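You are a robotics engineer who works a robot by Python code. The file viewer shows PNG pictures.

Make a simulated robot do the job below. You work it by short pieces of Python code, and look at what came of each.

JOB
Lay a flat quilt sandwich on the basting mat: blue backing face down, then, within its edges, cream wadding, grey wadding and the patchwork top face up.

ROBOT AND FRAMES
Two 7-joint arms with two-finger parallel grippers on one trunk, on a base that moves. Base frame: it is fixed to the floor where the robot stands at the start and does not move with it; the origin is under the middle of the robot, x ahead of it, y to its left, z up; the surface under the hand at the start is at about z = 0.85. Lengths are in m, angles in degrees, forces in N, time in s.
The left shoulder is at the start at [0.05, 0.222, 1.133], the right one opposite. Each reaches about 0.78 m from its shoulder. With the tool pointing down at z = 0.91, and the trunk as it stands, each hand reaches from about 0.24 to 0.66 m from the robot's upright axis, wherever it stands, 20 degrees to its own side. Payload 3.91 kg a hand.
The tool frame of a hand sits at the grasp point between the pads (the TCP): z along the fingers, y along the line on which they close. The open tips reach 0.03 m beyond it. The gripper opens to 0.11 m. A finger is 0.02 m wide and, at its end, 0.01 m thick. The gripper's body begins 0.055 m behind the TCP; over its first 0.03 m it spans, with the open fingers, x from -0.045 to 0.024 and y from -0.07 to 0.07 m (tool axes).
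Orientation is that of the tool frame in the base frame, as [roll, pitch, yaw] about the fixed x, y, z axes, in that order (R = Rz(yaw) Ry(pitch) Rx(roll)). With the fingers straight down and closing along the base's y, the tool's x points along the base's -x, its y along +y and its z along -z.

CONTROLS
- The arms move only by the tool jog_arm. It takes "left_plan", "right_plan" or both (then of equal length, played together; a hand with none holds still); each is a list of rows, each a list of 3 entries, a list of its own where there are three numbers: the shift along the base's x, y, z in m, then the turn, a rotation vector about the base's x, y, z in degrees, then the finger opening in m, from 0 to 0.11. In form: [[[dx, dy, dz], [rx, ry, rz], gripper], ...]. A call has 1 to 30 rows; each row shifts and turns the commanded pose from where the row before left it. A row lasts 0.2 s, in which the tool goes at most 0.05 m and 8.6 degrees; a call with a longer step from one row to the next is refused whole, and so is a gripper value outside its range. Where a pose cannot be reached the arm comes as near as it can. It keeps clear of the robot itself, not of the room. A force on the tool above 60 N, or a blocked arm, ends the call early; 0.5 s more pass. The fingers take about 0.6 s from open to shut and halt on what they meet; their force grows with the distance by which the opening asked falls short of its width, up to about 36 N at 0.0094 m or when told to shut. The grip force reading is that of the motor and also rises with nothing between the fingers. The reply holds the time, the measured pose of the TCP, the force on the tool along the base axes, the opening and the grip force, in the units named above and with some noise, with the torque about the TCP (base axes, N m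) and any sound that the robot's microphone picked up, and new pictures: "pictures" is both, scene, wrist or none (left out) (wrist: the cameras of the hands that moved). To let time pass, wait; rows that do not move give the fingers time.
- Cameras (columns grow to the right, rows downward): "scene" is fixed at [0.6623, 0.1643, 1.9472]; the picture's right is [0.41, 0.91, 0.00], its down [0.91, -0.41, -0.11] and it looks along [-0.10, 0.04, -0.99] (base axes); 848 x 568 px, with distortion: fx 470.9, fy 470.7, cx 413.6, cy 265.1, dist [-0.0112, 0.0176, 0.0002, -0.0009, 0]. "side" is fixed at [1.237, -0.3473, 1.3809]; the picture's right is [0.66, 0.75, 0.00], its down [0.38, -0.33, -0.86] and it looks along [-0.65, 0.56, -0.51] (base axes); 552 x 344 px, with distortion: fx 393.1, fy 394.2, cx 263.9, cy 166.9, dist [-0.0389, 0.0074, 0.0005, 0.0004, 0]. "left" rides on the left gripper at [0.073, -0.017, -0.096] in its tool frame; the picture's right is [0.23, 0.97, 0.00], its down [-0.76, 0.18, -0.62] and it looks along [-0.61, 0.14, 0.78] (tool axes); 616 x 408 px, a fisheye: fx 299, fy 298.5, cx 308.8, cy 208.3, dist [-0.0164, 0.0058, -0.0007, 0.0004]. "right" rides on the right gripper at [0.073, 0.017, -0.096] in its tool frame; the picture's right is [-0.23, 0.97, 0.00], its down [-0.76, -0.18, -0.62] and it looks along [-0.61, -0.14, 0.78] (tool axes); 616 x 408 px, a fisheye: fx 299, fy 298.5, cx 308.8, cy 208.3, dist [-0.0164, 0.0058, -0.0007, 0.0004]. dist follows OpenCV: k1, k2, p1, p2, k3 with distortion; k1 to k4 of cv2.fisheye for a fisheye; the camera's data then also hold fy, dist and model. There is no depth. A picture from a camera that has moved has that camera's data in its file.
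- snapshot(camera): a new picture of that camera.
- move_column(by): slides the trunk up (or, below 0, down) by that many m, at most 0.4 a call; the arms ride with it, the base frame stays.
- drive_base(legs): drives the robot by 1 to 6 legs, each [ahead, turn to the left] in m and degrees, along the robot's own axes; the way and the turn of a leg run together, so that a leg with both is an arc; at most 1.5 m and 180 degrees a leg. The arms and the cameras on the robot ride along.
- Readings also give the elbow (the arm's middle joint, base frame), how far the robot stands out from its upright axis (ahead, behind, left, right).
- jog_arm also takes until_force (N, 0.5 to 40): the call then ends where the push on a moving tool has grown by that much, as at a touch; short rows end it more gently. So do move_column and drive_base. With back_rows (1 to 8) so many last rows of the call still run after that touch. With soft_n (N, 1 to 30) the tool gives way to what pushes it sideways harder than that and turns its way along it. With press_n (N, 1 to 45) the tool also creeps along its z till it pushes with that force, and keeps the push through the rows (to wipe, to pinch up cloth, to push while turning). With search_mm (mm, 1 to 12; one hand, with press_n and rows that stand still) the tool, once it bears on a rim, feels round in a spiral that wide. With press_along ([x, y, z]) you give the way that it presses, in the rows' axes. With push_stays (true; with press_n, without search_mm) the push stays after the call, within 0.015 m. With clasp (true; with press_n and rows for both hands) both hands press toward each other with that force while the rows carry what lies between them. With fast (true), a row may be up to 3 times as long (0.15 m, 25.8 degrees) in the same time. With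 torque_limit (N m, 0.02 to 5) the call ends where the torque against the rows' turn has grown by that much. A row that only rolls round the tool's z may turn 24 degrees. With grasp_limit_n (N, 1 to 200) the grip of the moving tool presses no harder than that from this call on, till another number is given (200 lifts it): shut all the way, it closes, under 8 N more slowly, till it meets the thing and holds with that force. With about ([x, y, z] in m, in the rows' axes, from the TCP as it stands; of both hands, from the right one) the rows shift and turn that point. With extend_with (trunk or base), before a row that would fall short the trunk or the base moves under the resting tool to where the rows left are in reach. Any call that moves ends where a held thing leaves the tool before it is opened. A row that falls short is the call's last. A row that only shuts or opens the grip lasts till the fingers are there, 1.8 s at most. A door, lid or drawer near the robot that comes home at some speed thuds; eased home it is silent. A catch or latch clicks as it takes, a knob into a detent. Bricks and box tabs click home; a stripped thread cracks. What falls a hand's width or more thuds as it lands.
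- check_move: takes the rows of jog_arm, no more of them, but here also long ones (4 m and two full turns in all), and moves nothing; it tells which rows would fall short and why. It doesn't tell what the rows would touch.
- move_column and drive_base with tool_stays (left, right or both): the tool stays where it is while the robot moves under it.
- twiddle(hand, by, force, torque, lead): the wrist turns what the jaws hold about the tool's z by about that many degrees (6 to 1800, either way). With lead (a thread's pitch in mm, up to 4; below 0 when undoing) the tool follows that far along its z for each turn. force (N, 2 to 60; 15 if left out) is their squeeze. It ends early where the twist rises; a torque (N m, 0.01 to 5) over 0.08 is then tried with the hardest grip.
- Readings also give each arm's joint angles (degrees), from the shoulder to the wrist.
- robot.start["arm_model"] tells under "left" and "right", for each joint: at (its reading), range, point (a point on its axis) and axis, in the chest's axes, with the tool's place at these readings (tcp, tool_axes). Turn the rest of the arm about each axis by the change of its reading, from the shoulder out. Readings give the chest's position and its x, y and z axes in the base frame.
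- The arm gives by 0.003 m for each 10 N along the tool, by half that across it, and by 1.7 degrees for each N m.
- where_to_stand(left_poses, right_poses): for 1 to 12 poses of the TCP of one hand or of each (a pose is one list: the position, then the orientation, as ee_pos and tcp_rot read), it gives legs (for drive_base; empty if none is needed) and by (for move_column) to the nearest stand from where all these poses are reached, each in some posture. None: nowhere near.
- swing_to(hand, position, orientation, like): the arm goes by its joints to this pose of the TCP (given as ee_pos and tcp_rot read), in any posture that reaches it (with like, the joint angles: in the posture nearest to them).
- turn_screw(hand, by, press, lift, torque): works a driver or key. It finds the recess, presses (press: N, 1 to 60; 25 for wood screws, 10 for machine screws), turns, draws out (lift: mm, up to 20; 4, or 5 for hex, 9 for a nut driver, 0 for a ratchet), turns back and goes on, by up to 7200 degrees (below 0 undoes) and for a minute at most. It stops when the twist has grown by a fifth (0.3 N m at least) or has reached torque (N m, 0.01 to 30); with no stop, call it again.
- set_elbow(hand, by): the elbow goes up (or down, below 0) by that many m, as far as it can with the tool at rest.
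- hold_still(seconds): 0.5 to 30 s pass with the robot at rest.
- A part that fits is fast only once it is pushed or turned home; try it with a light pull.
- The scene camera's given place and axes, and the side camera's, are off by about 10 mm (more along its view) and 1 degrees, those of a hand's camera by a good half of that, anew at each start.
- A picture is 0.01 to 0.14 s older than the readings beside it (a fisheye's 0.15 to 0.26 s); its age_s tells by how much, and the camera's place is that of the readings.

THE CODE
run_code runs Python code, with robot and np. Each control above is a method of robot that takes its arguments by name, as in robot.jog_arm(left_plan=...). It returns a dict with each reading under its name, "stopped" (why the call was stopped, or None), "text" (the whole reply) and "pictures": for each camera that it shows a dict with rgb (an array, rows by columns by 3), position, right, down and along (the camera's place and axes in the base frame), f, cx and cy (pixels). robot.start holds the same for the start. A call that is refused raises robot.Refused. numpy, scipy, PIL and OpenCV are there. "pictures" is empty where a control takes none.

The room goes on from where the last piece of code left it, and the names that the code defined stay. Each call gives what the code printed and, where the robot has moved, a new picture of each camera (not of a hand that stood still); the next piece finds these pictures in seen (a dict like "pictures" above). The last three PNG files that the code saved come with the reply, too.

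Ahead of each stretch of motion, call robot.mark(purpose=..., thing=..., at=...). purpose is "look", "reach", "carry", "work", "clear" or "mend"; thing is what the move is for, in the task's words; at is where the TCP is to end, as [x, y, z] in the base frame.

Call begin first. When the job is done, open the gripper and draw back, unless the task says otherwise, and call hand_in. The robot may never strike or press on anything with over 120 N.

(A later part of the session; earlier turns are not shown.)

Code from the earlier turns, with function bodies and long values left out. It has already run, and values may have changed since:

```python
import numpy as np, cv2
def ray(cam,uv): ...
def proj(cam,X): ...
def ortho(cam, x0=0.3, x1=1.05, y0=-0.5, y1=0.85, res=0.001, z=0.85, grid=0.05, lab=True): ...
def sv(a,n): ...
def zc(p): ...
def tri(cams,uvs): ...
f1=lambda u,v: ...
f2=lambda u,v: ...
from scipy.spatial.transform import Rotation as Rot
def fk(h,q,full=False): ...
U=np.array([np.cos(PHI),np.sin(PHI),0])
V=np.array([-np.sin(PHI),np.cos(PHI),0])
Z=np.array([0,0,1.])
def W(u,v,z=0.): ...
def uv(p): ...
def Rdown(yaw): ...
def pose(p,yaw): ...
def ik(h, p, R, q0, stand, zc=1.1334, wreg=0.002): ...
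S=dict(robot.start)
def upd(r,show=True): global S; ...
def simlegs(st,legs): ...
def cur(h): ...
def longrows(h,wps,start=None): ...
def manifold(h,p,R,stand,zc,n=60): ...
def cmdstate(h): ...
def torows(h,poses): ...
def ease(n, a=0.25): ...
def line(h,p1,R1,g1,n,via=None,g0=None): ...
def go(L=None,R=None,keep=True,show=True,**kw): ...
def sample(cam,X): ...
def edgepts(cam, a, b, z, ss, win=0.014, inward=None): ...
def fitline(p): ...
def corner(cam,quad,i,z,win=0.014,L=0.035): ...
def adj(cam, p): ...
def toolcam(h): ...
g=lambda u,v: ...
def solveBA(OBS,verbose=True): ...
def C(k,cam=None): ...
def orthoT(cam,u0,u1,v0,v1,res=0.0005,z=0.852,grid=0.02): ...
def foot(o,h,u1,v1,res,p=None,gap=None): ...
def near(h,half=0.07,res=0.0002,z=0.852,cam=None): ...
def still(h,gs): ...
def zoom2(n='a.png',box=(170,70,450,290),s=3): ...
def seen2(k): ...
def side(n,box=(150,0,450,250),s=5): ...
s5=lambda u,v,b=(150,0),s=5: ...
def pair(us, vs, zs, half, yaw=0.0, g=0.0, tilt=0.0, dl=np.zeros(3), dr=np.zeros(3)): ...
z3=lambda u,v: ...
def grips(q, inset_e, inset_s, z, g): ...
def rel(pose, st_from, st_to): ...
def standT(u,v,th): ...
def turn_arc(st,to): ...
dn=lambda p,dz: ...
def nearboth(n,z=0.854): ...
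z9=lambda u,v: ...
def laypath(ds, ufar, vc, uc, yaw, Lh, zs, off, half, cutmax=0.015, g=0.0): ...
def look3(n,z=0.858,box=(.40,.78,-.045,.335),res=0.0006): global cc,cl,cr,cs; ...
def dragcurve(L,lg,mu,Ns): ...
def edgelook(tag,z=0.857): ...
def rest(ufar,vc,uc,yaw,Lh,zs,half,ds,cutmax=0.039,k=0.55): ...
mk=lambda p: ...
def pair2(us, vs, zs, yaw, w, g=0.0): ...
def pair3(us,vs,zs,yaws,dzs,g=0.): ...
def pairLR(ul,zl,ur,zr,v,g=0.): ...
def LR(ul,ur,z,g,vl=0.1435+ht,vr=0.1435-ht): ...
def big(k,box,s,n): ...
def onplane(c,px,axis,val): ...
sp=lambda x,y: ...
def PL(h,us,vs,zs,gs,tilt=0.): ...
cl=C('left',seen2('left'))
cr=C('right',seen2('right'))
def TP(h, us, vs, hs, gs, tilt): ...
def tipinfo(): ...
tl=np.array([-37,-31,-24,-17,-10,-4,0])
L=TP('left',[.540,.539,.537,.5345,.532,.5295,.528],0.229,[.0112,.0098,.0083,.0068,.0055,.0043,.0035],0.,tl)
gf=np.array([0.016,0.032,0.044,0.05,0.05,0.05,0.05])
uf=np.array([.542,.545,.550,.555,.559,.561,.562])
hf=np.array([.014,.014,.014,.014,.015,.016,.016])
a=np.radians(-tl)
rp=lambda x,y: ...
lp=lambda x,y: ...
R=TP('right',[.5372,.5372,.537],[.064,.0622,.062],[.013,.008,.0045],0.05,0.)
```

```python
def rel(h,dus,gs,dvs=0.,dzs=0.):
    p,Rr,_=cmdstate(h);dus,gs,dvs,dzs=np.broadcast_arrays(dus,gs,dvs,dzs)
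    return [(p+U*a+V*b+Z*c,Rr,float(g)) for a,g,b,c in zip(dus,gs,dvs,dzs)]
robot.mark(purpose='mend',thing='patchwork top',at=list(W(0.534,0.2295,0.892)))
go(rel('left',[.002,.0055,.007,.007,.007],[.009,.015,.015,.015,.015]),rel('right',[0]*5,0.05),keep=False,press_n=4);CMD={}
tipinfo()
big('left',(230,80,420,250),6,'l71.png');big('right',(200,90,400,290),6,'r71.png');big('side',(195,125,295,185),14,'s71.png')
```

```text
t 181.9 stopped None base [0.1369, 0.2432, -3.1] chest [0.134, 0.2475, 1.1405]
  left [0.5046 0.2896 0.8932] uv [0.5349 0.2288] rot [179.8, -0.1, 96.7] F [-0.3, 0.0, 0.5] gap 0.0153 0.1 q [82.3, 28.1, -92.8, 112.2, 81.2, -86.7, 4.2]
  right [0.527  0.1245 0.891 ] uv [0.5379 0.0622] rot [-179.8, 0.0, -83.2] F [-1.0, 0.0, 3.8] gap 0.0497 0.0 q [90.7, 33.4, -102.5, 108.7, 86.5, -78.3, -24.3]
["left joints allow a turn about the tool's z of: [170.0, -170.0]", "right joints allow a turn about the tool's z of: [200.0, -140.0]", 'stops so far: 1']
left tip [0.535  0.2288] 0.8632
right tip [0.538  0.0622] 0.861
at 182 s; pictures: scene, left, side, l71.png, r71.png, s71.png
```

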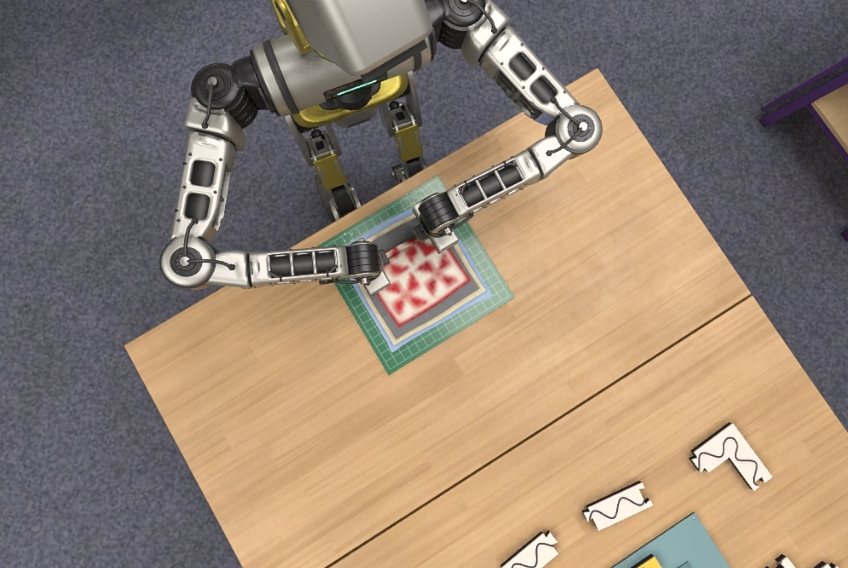

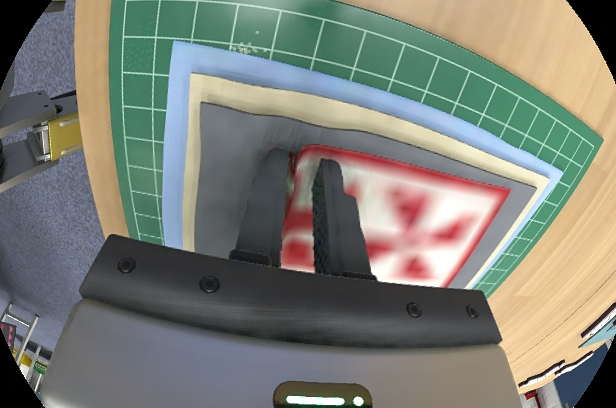

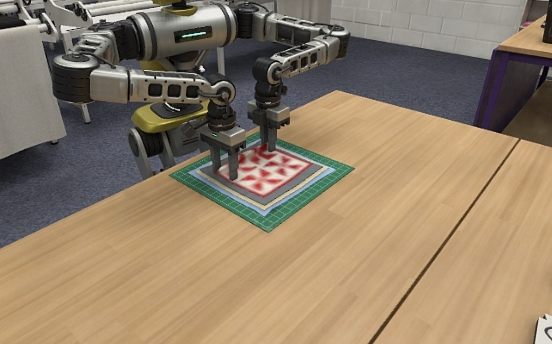

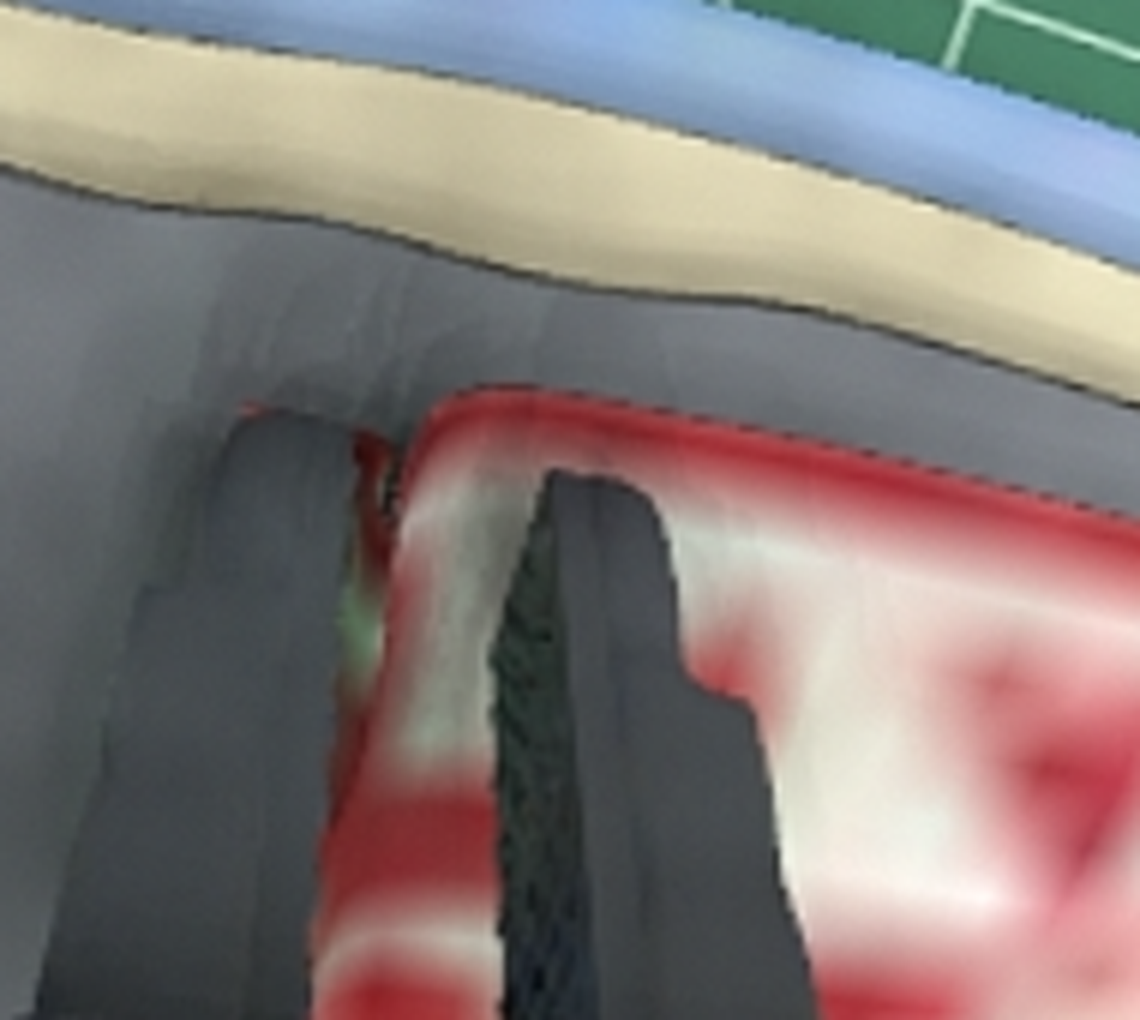

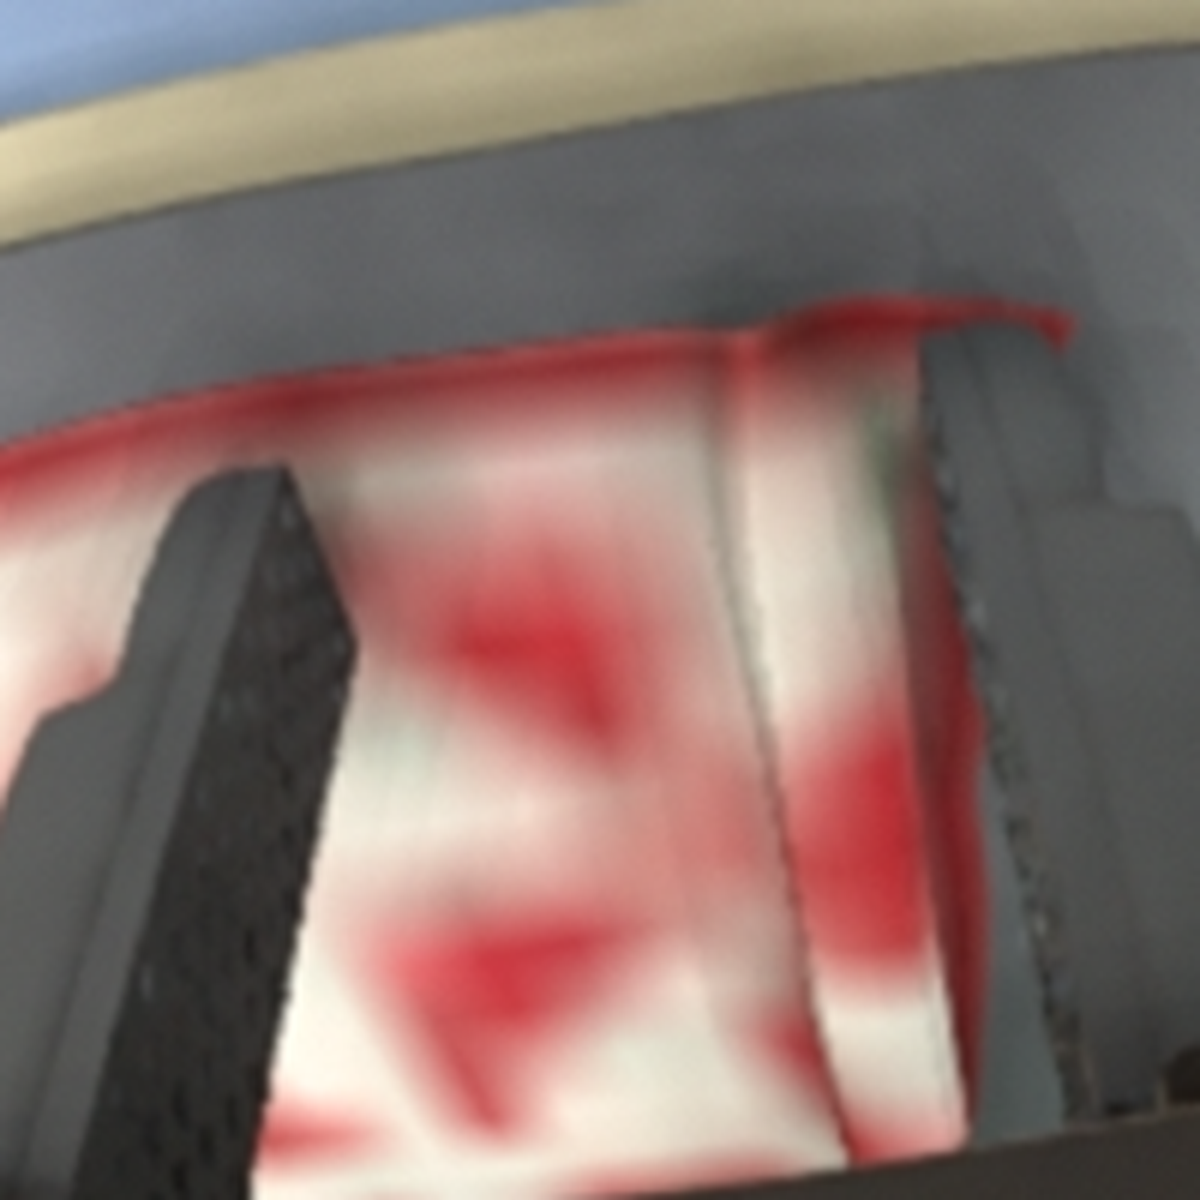

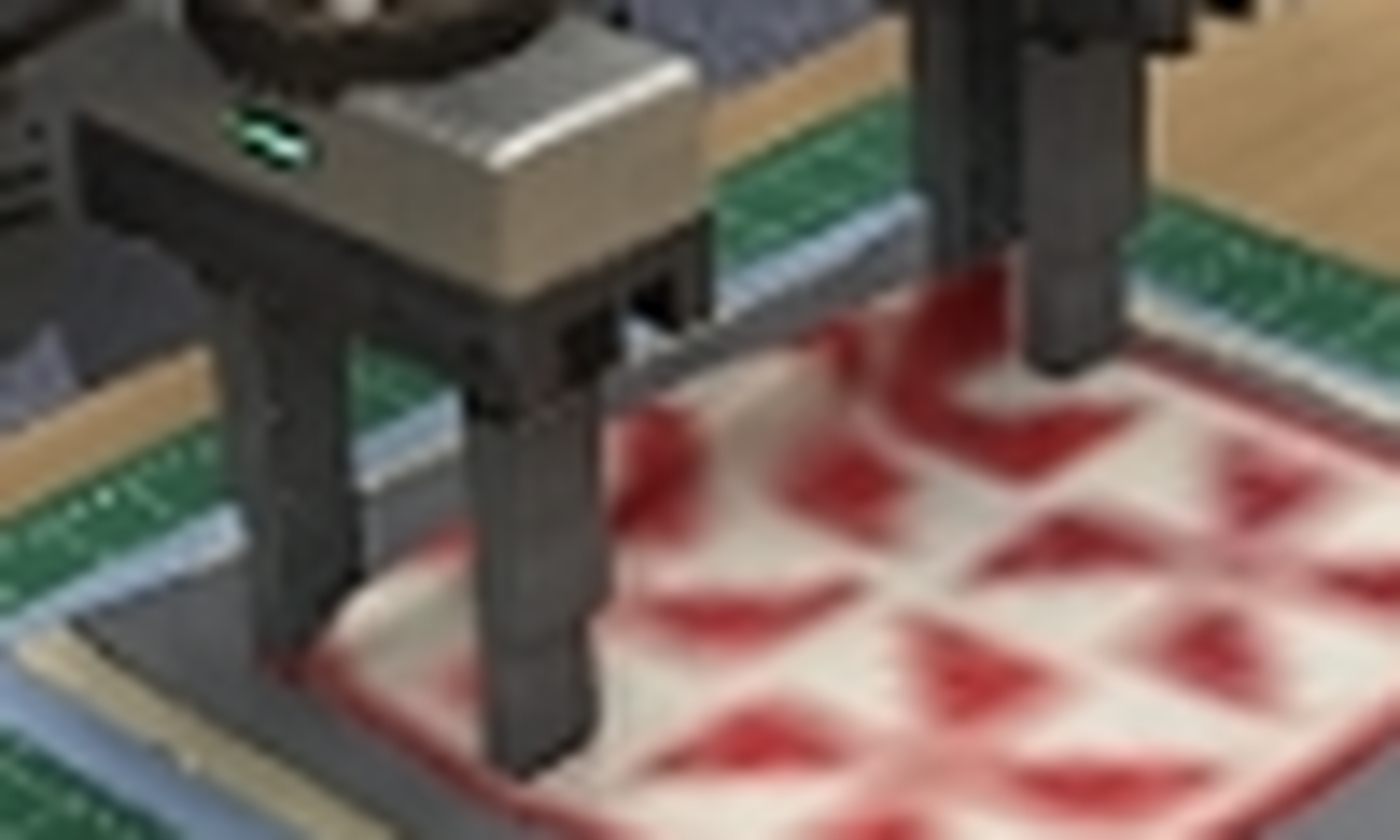

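```python
gl=np.array([.015,.015,.0195,.025,.031,.037]);gr=np.array([.05,.05,.0532,.0564,.0596,.0628])
robot.mark(purpose='mend',thing='patchwork top',at=list(W(0.524,0.229,0.891)))
go(rel('left',-(gl-.015)/2,gl),rel('right',-(gr-.05)/2,gr),keep=False,press_n=4);CMD={}
tipinfo()
look3('o72.png',z=0.863,box=(.42,.75,-0.01,.30),res=0.0005); side('s72.png',(160,100,360,240),7); zoom2('z72.png',(150,40,470,290),3)
```

```text
t 183.5 stopped None base [0.1369, 0.2432, -3.1] chest [0.1341, 0.2475, 1.1405]
  left [0.4944 0.2872 0.8909] uv [0.5245 0.2276] rot [179.5, -0.1, 96.6] F [0.9, -0.3, 4.1] gap 0.0368 0.1 q [81.8, 28.1, -93.2, 114.3, 80.1, -86.6, 6.3]
  right [0.5225 0.1233 0.8893] uv [0.5333 0.0615] rot [-179.8, 0.3, -82.9] F [1.0, 0.5, 4.4] gap 0.0629 0.1 q [90.6, 34.1, -102.5, 110.1, 86.2, -78.1, -23.6]
["left joints allow a turn about the tool's z of: [180.0, -170.0]", "right joints allow a turn about the tool's z of: [190.0, -140.0]", 'stops so far: 1']
left tip [0.5248 0.2276] 0.8609
right tip [0.5334 0.0617] 0.8593
at 184 s; pictures: scene, right, left, side, o72.png, s72.png, z72.png
```

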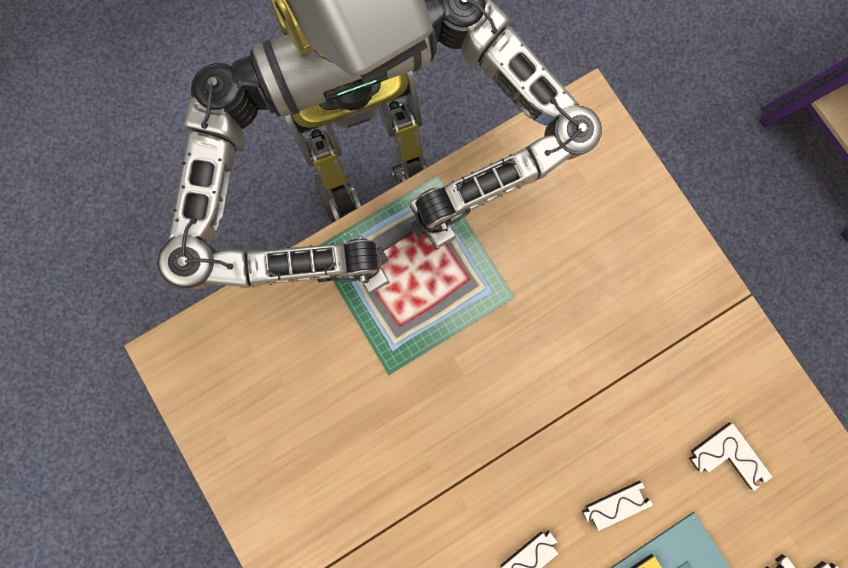

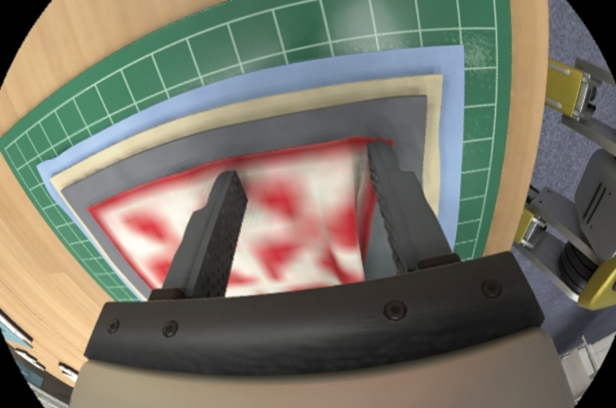

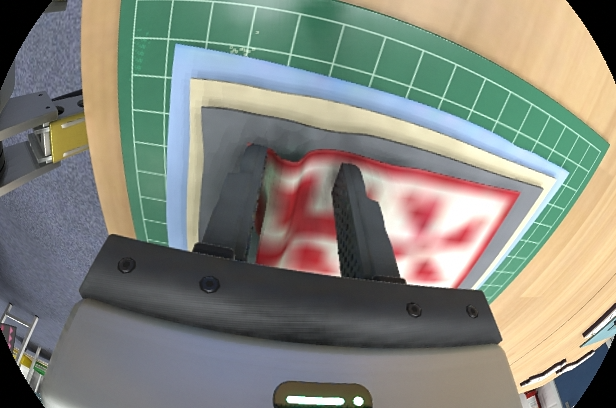

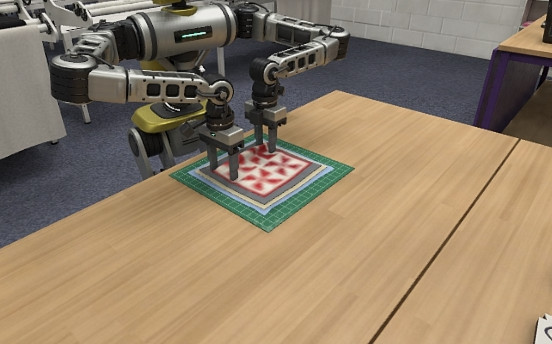

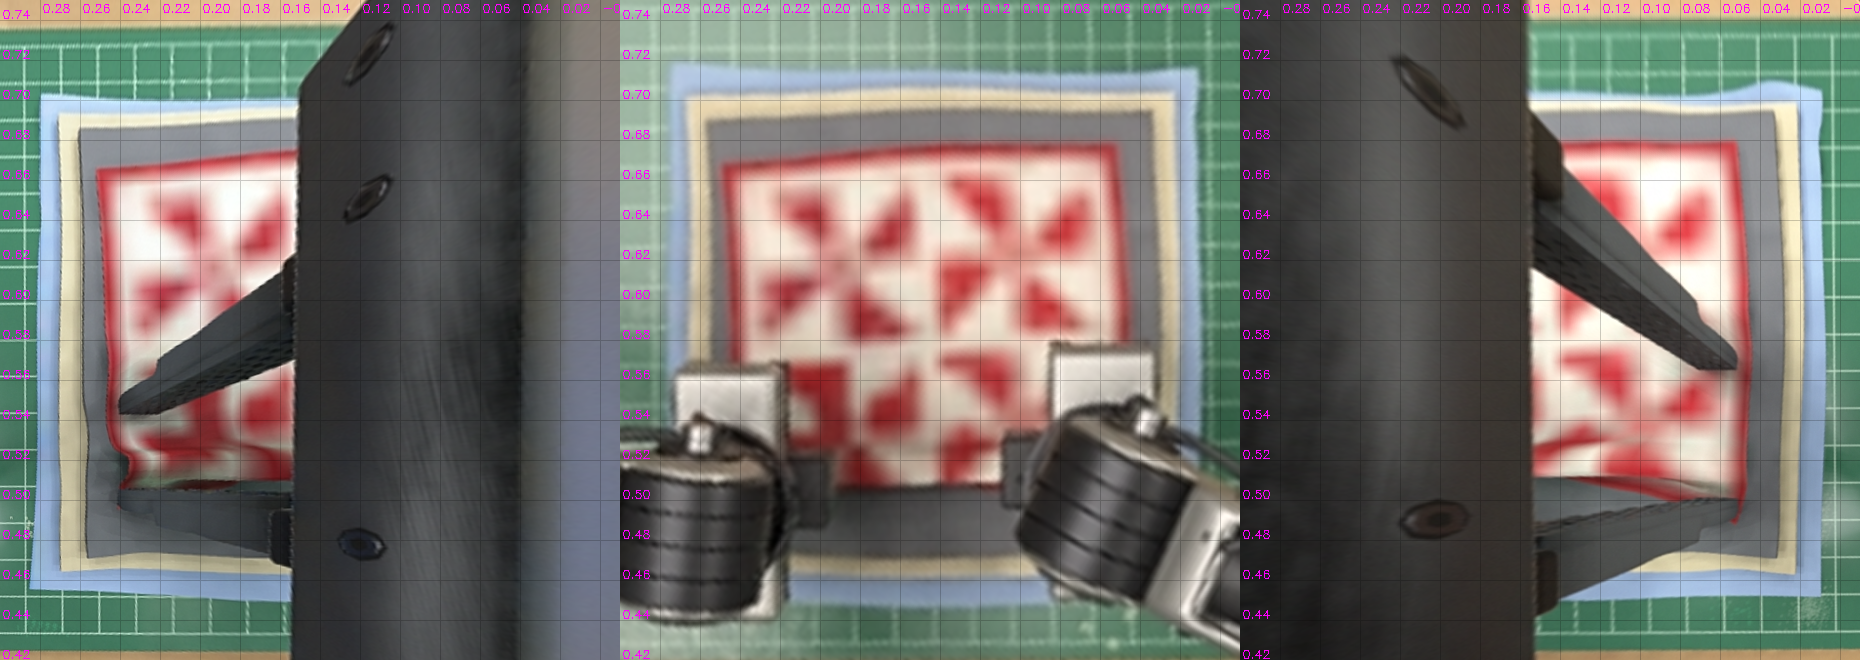

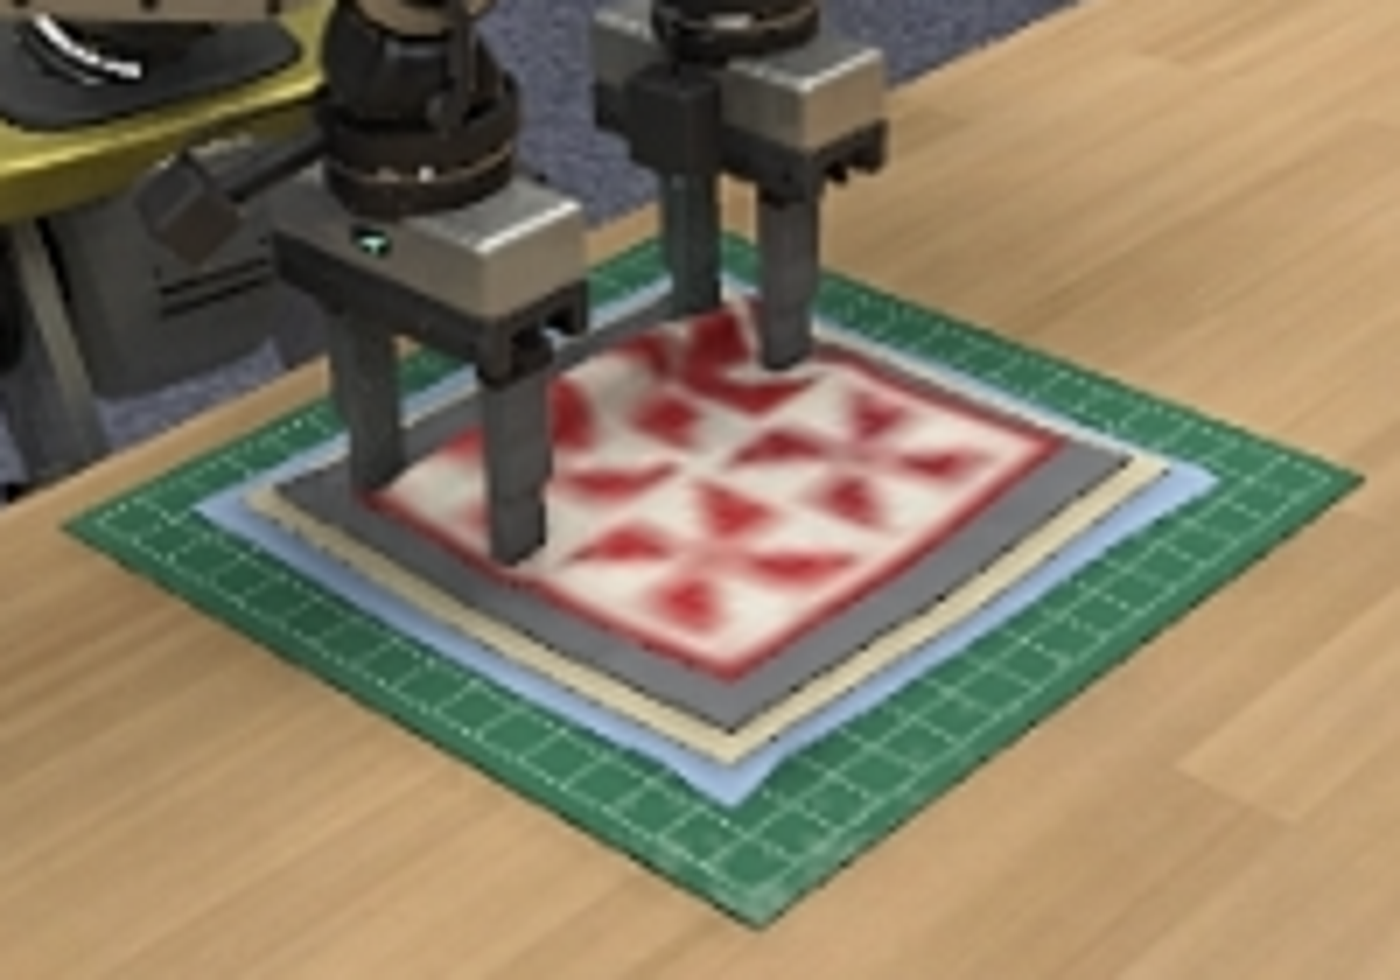

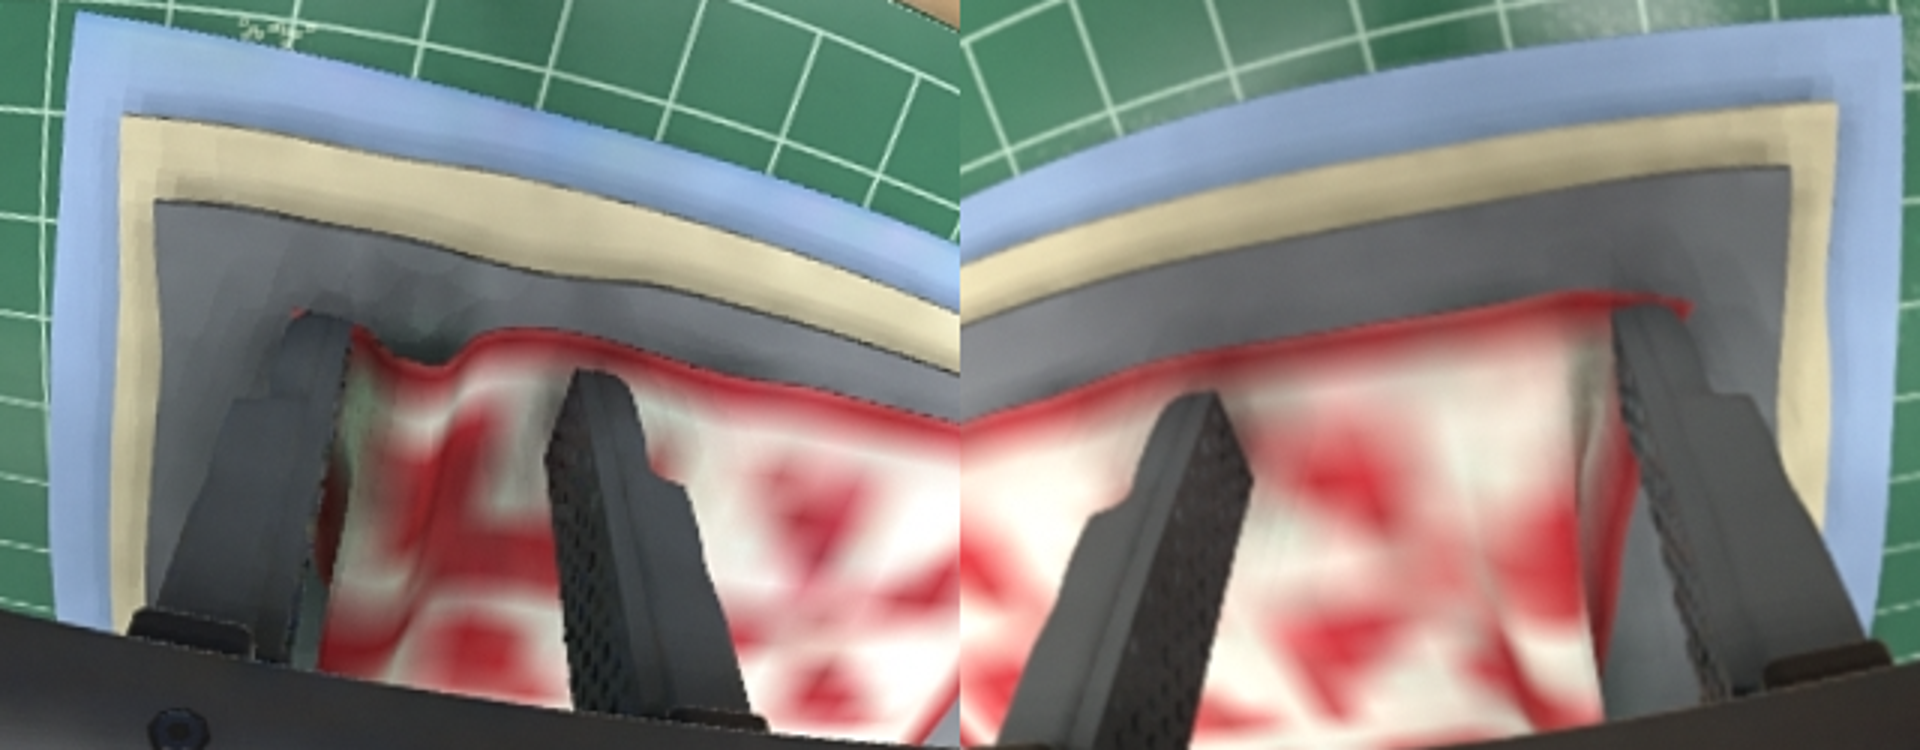

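```python
for h in('left','right'):
    M=np.array(S[h+'_moment']);F=np.array(S[h+'_contact_force']);g=S[h+'_finger_gap']
    du=(-0.03*(F@U)-M@V)/F[2]
    print(h,M,F,'load centre du',du,'finger at',g/2+0.005)
big('left',(160,30,400,270),5,'l73.png');big('scene',(340,190,480,340),8,'c73.png')
```

```text
left [ 0.   -0.06  0.02] [ 0.9 -0.3  4.1] load centre du 0.008249919041137572 finger at 0.0234
right [ 0.01 -0.02  0.04] [1.  0.5 4.4] load centre du -0.0023897864047458 finger at 0.036449999999999996
at 184 s; pictures: l73.png, c73.png
```

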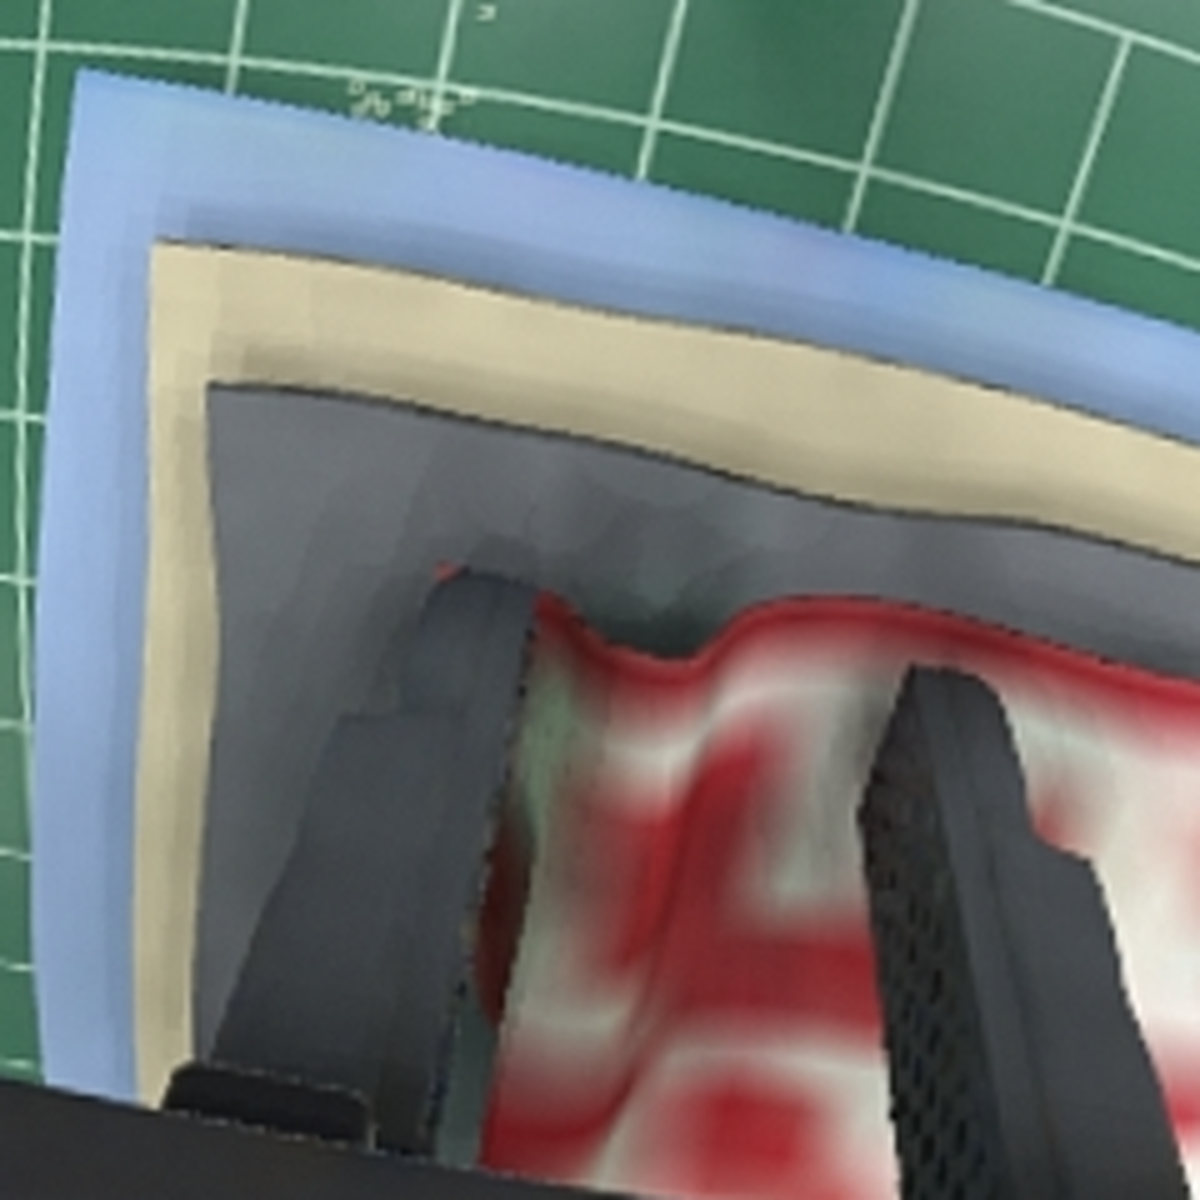

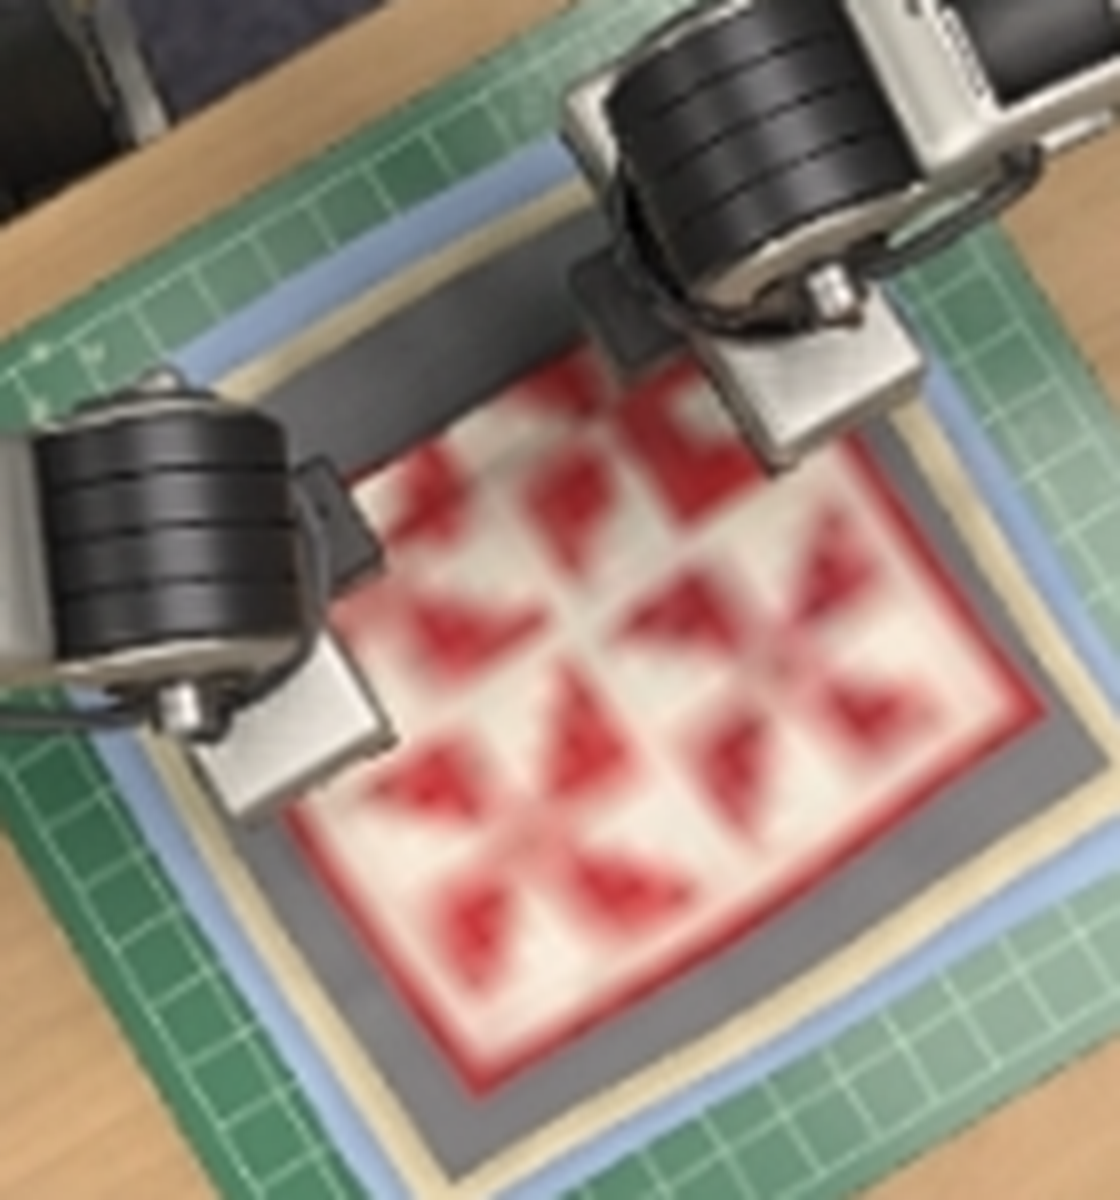

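```python
def spread(h,g0,dg,front,dv):
    # rear finger goes back by dg-front and sideways by dv; front finger goes ahead by front
    p,Rr,_=cmdstate(h);out=[]
    for d,f,w in zip(*np.broadcast_arrays(dg,front,dv)):
        yaw=-np.arctan2(w,g0+d+0.01)
        out.append((p+U*(f-d/2)+V*w/2,Rot.from_rotvec(Z*yaw)*Rr,g0+d))
    return out
s=np.array([0,.22,.48,.76,1.])
L=spread('left',.037,.017*s,.003*s,.004*s);R=spread('right',.0628,np.array([0,0,0.0035,0.007,0.007]),np.array([0,0,.001,.002,.002]),-.002*s)
robot.mark(purpose='mend',thing='patchwork top',at=list(L[-1][0]))
go(L,R,keep=False,press_n=4);CMD={}
tipinfo()
look3('o74.png',z=0.863,box=(.42,.75,-0.01,.30),res=0.0005); side('s74.png',(160,100,360,240),7); zoom2('z74.png',(150,40,470,290),3)
```

```text
t 184.9 stopped None base [0.1369, 0.2432, -3.1] chest [0.1341, 0.2476, 1.1405]
  left [0.4889 0.2882 0.8906] uv [0.5192 0.2292] rot [179.8, 0.2, 93.3] F [1.7, -0.9, 4.3] gap 0.0539 0.1 q [81.8, 28.5, -93.3, 115.5, 80.0, -86.6, 3.9]
  right [0.5209 0.1233 0.8902] uv [0.5317 0.0617] rot [-179.6, 0.1, -82.2] F [0.7, 0.3, 3.7] gap 0.0695 0.1 q [90.7, 34.3, -102.5, 110.9, 85.7, -78.2, -24.0]
["left joints allow a turn about the tool's z of: [170.0, -170.0]", "right joints allow a turn about the tool's z of: [200.0, -140.0]", 'stops so far: 1']
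left tip [0.5193 0.2291] 0.8606
right tip [0.5319 0.0617] 0.8602
at 185 s; pictures: scene, right, left, side, o74.png, s74.png, z74.png
```

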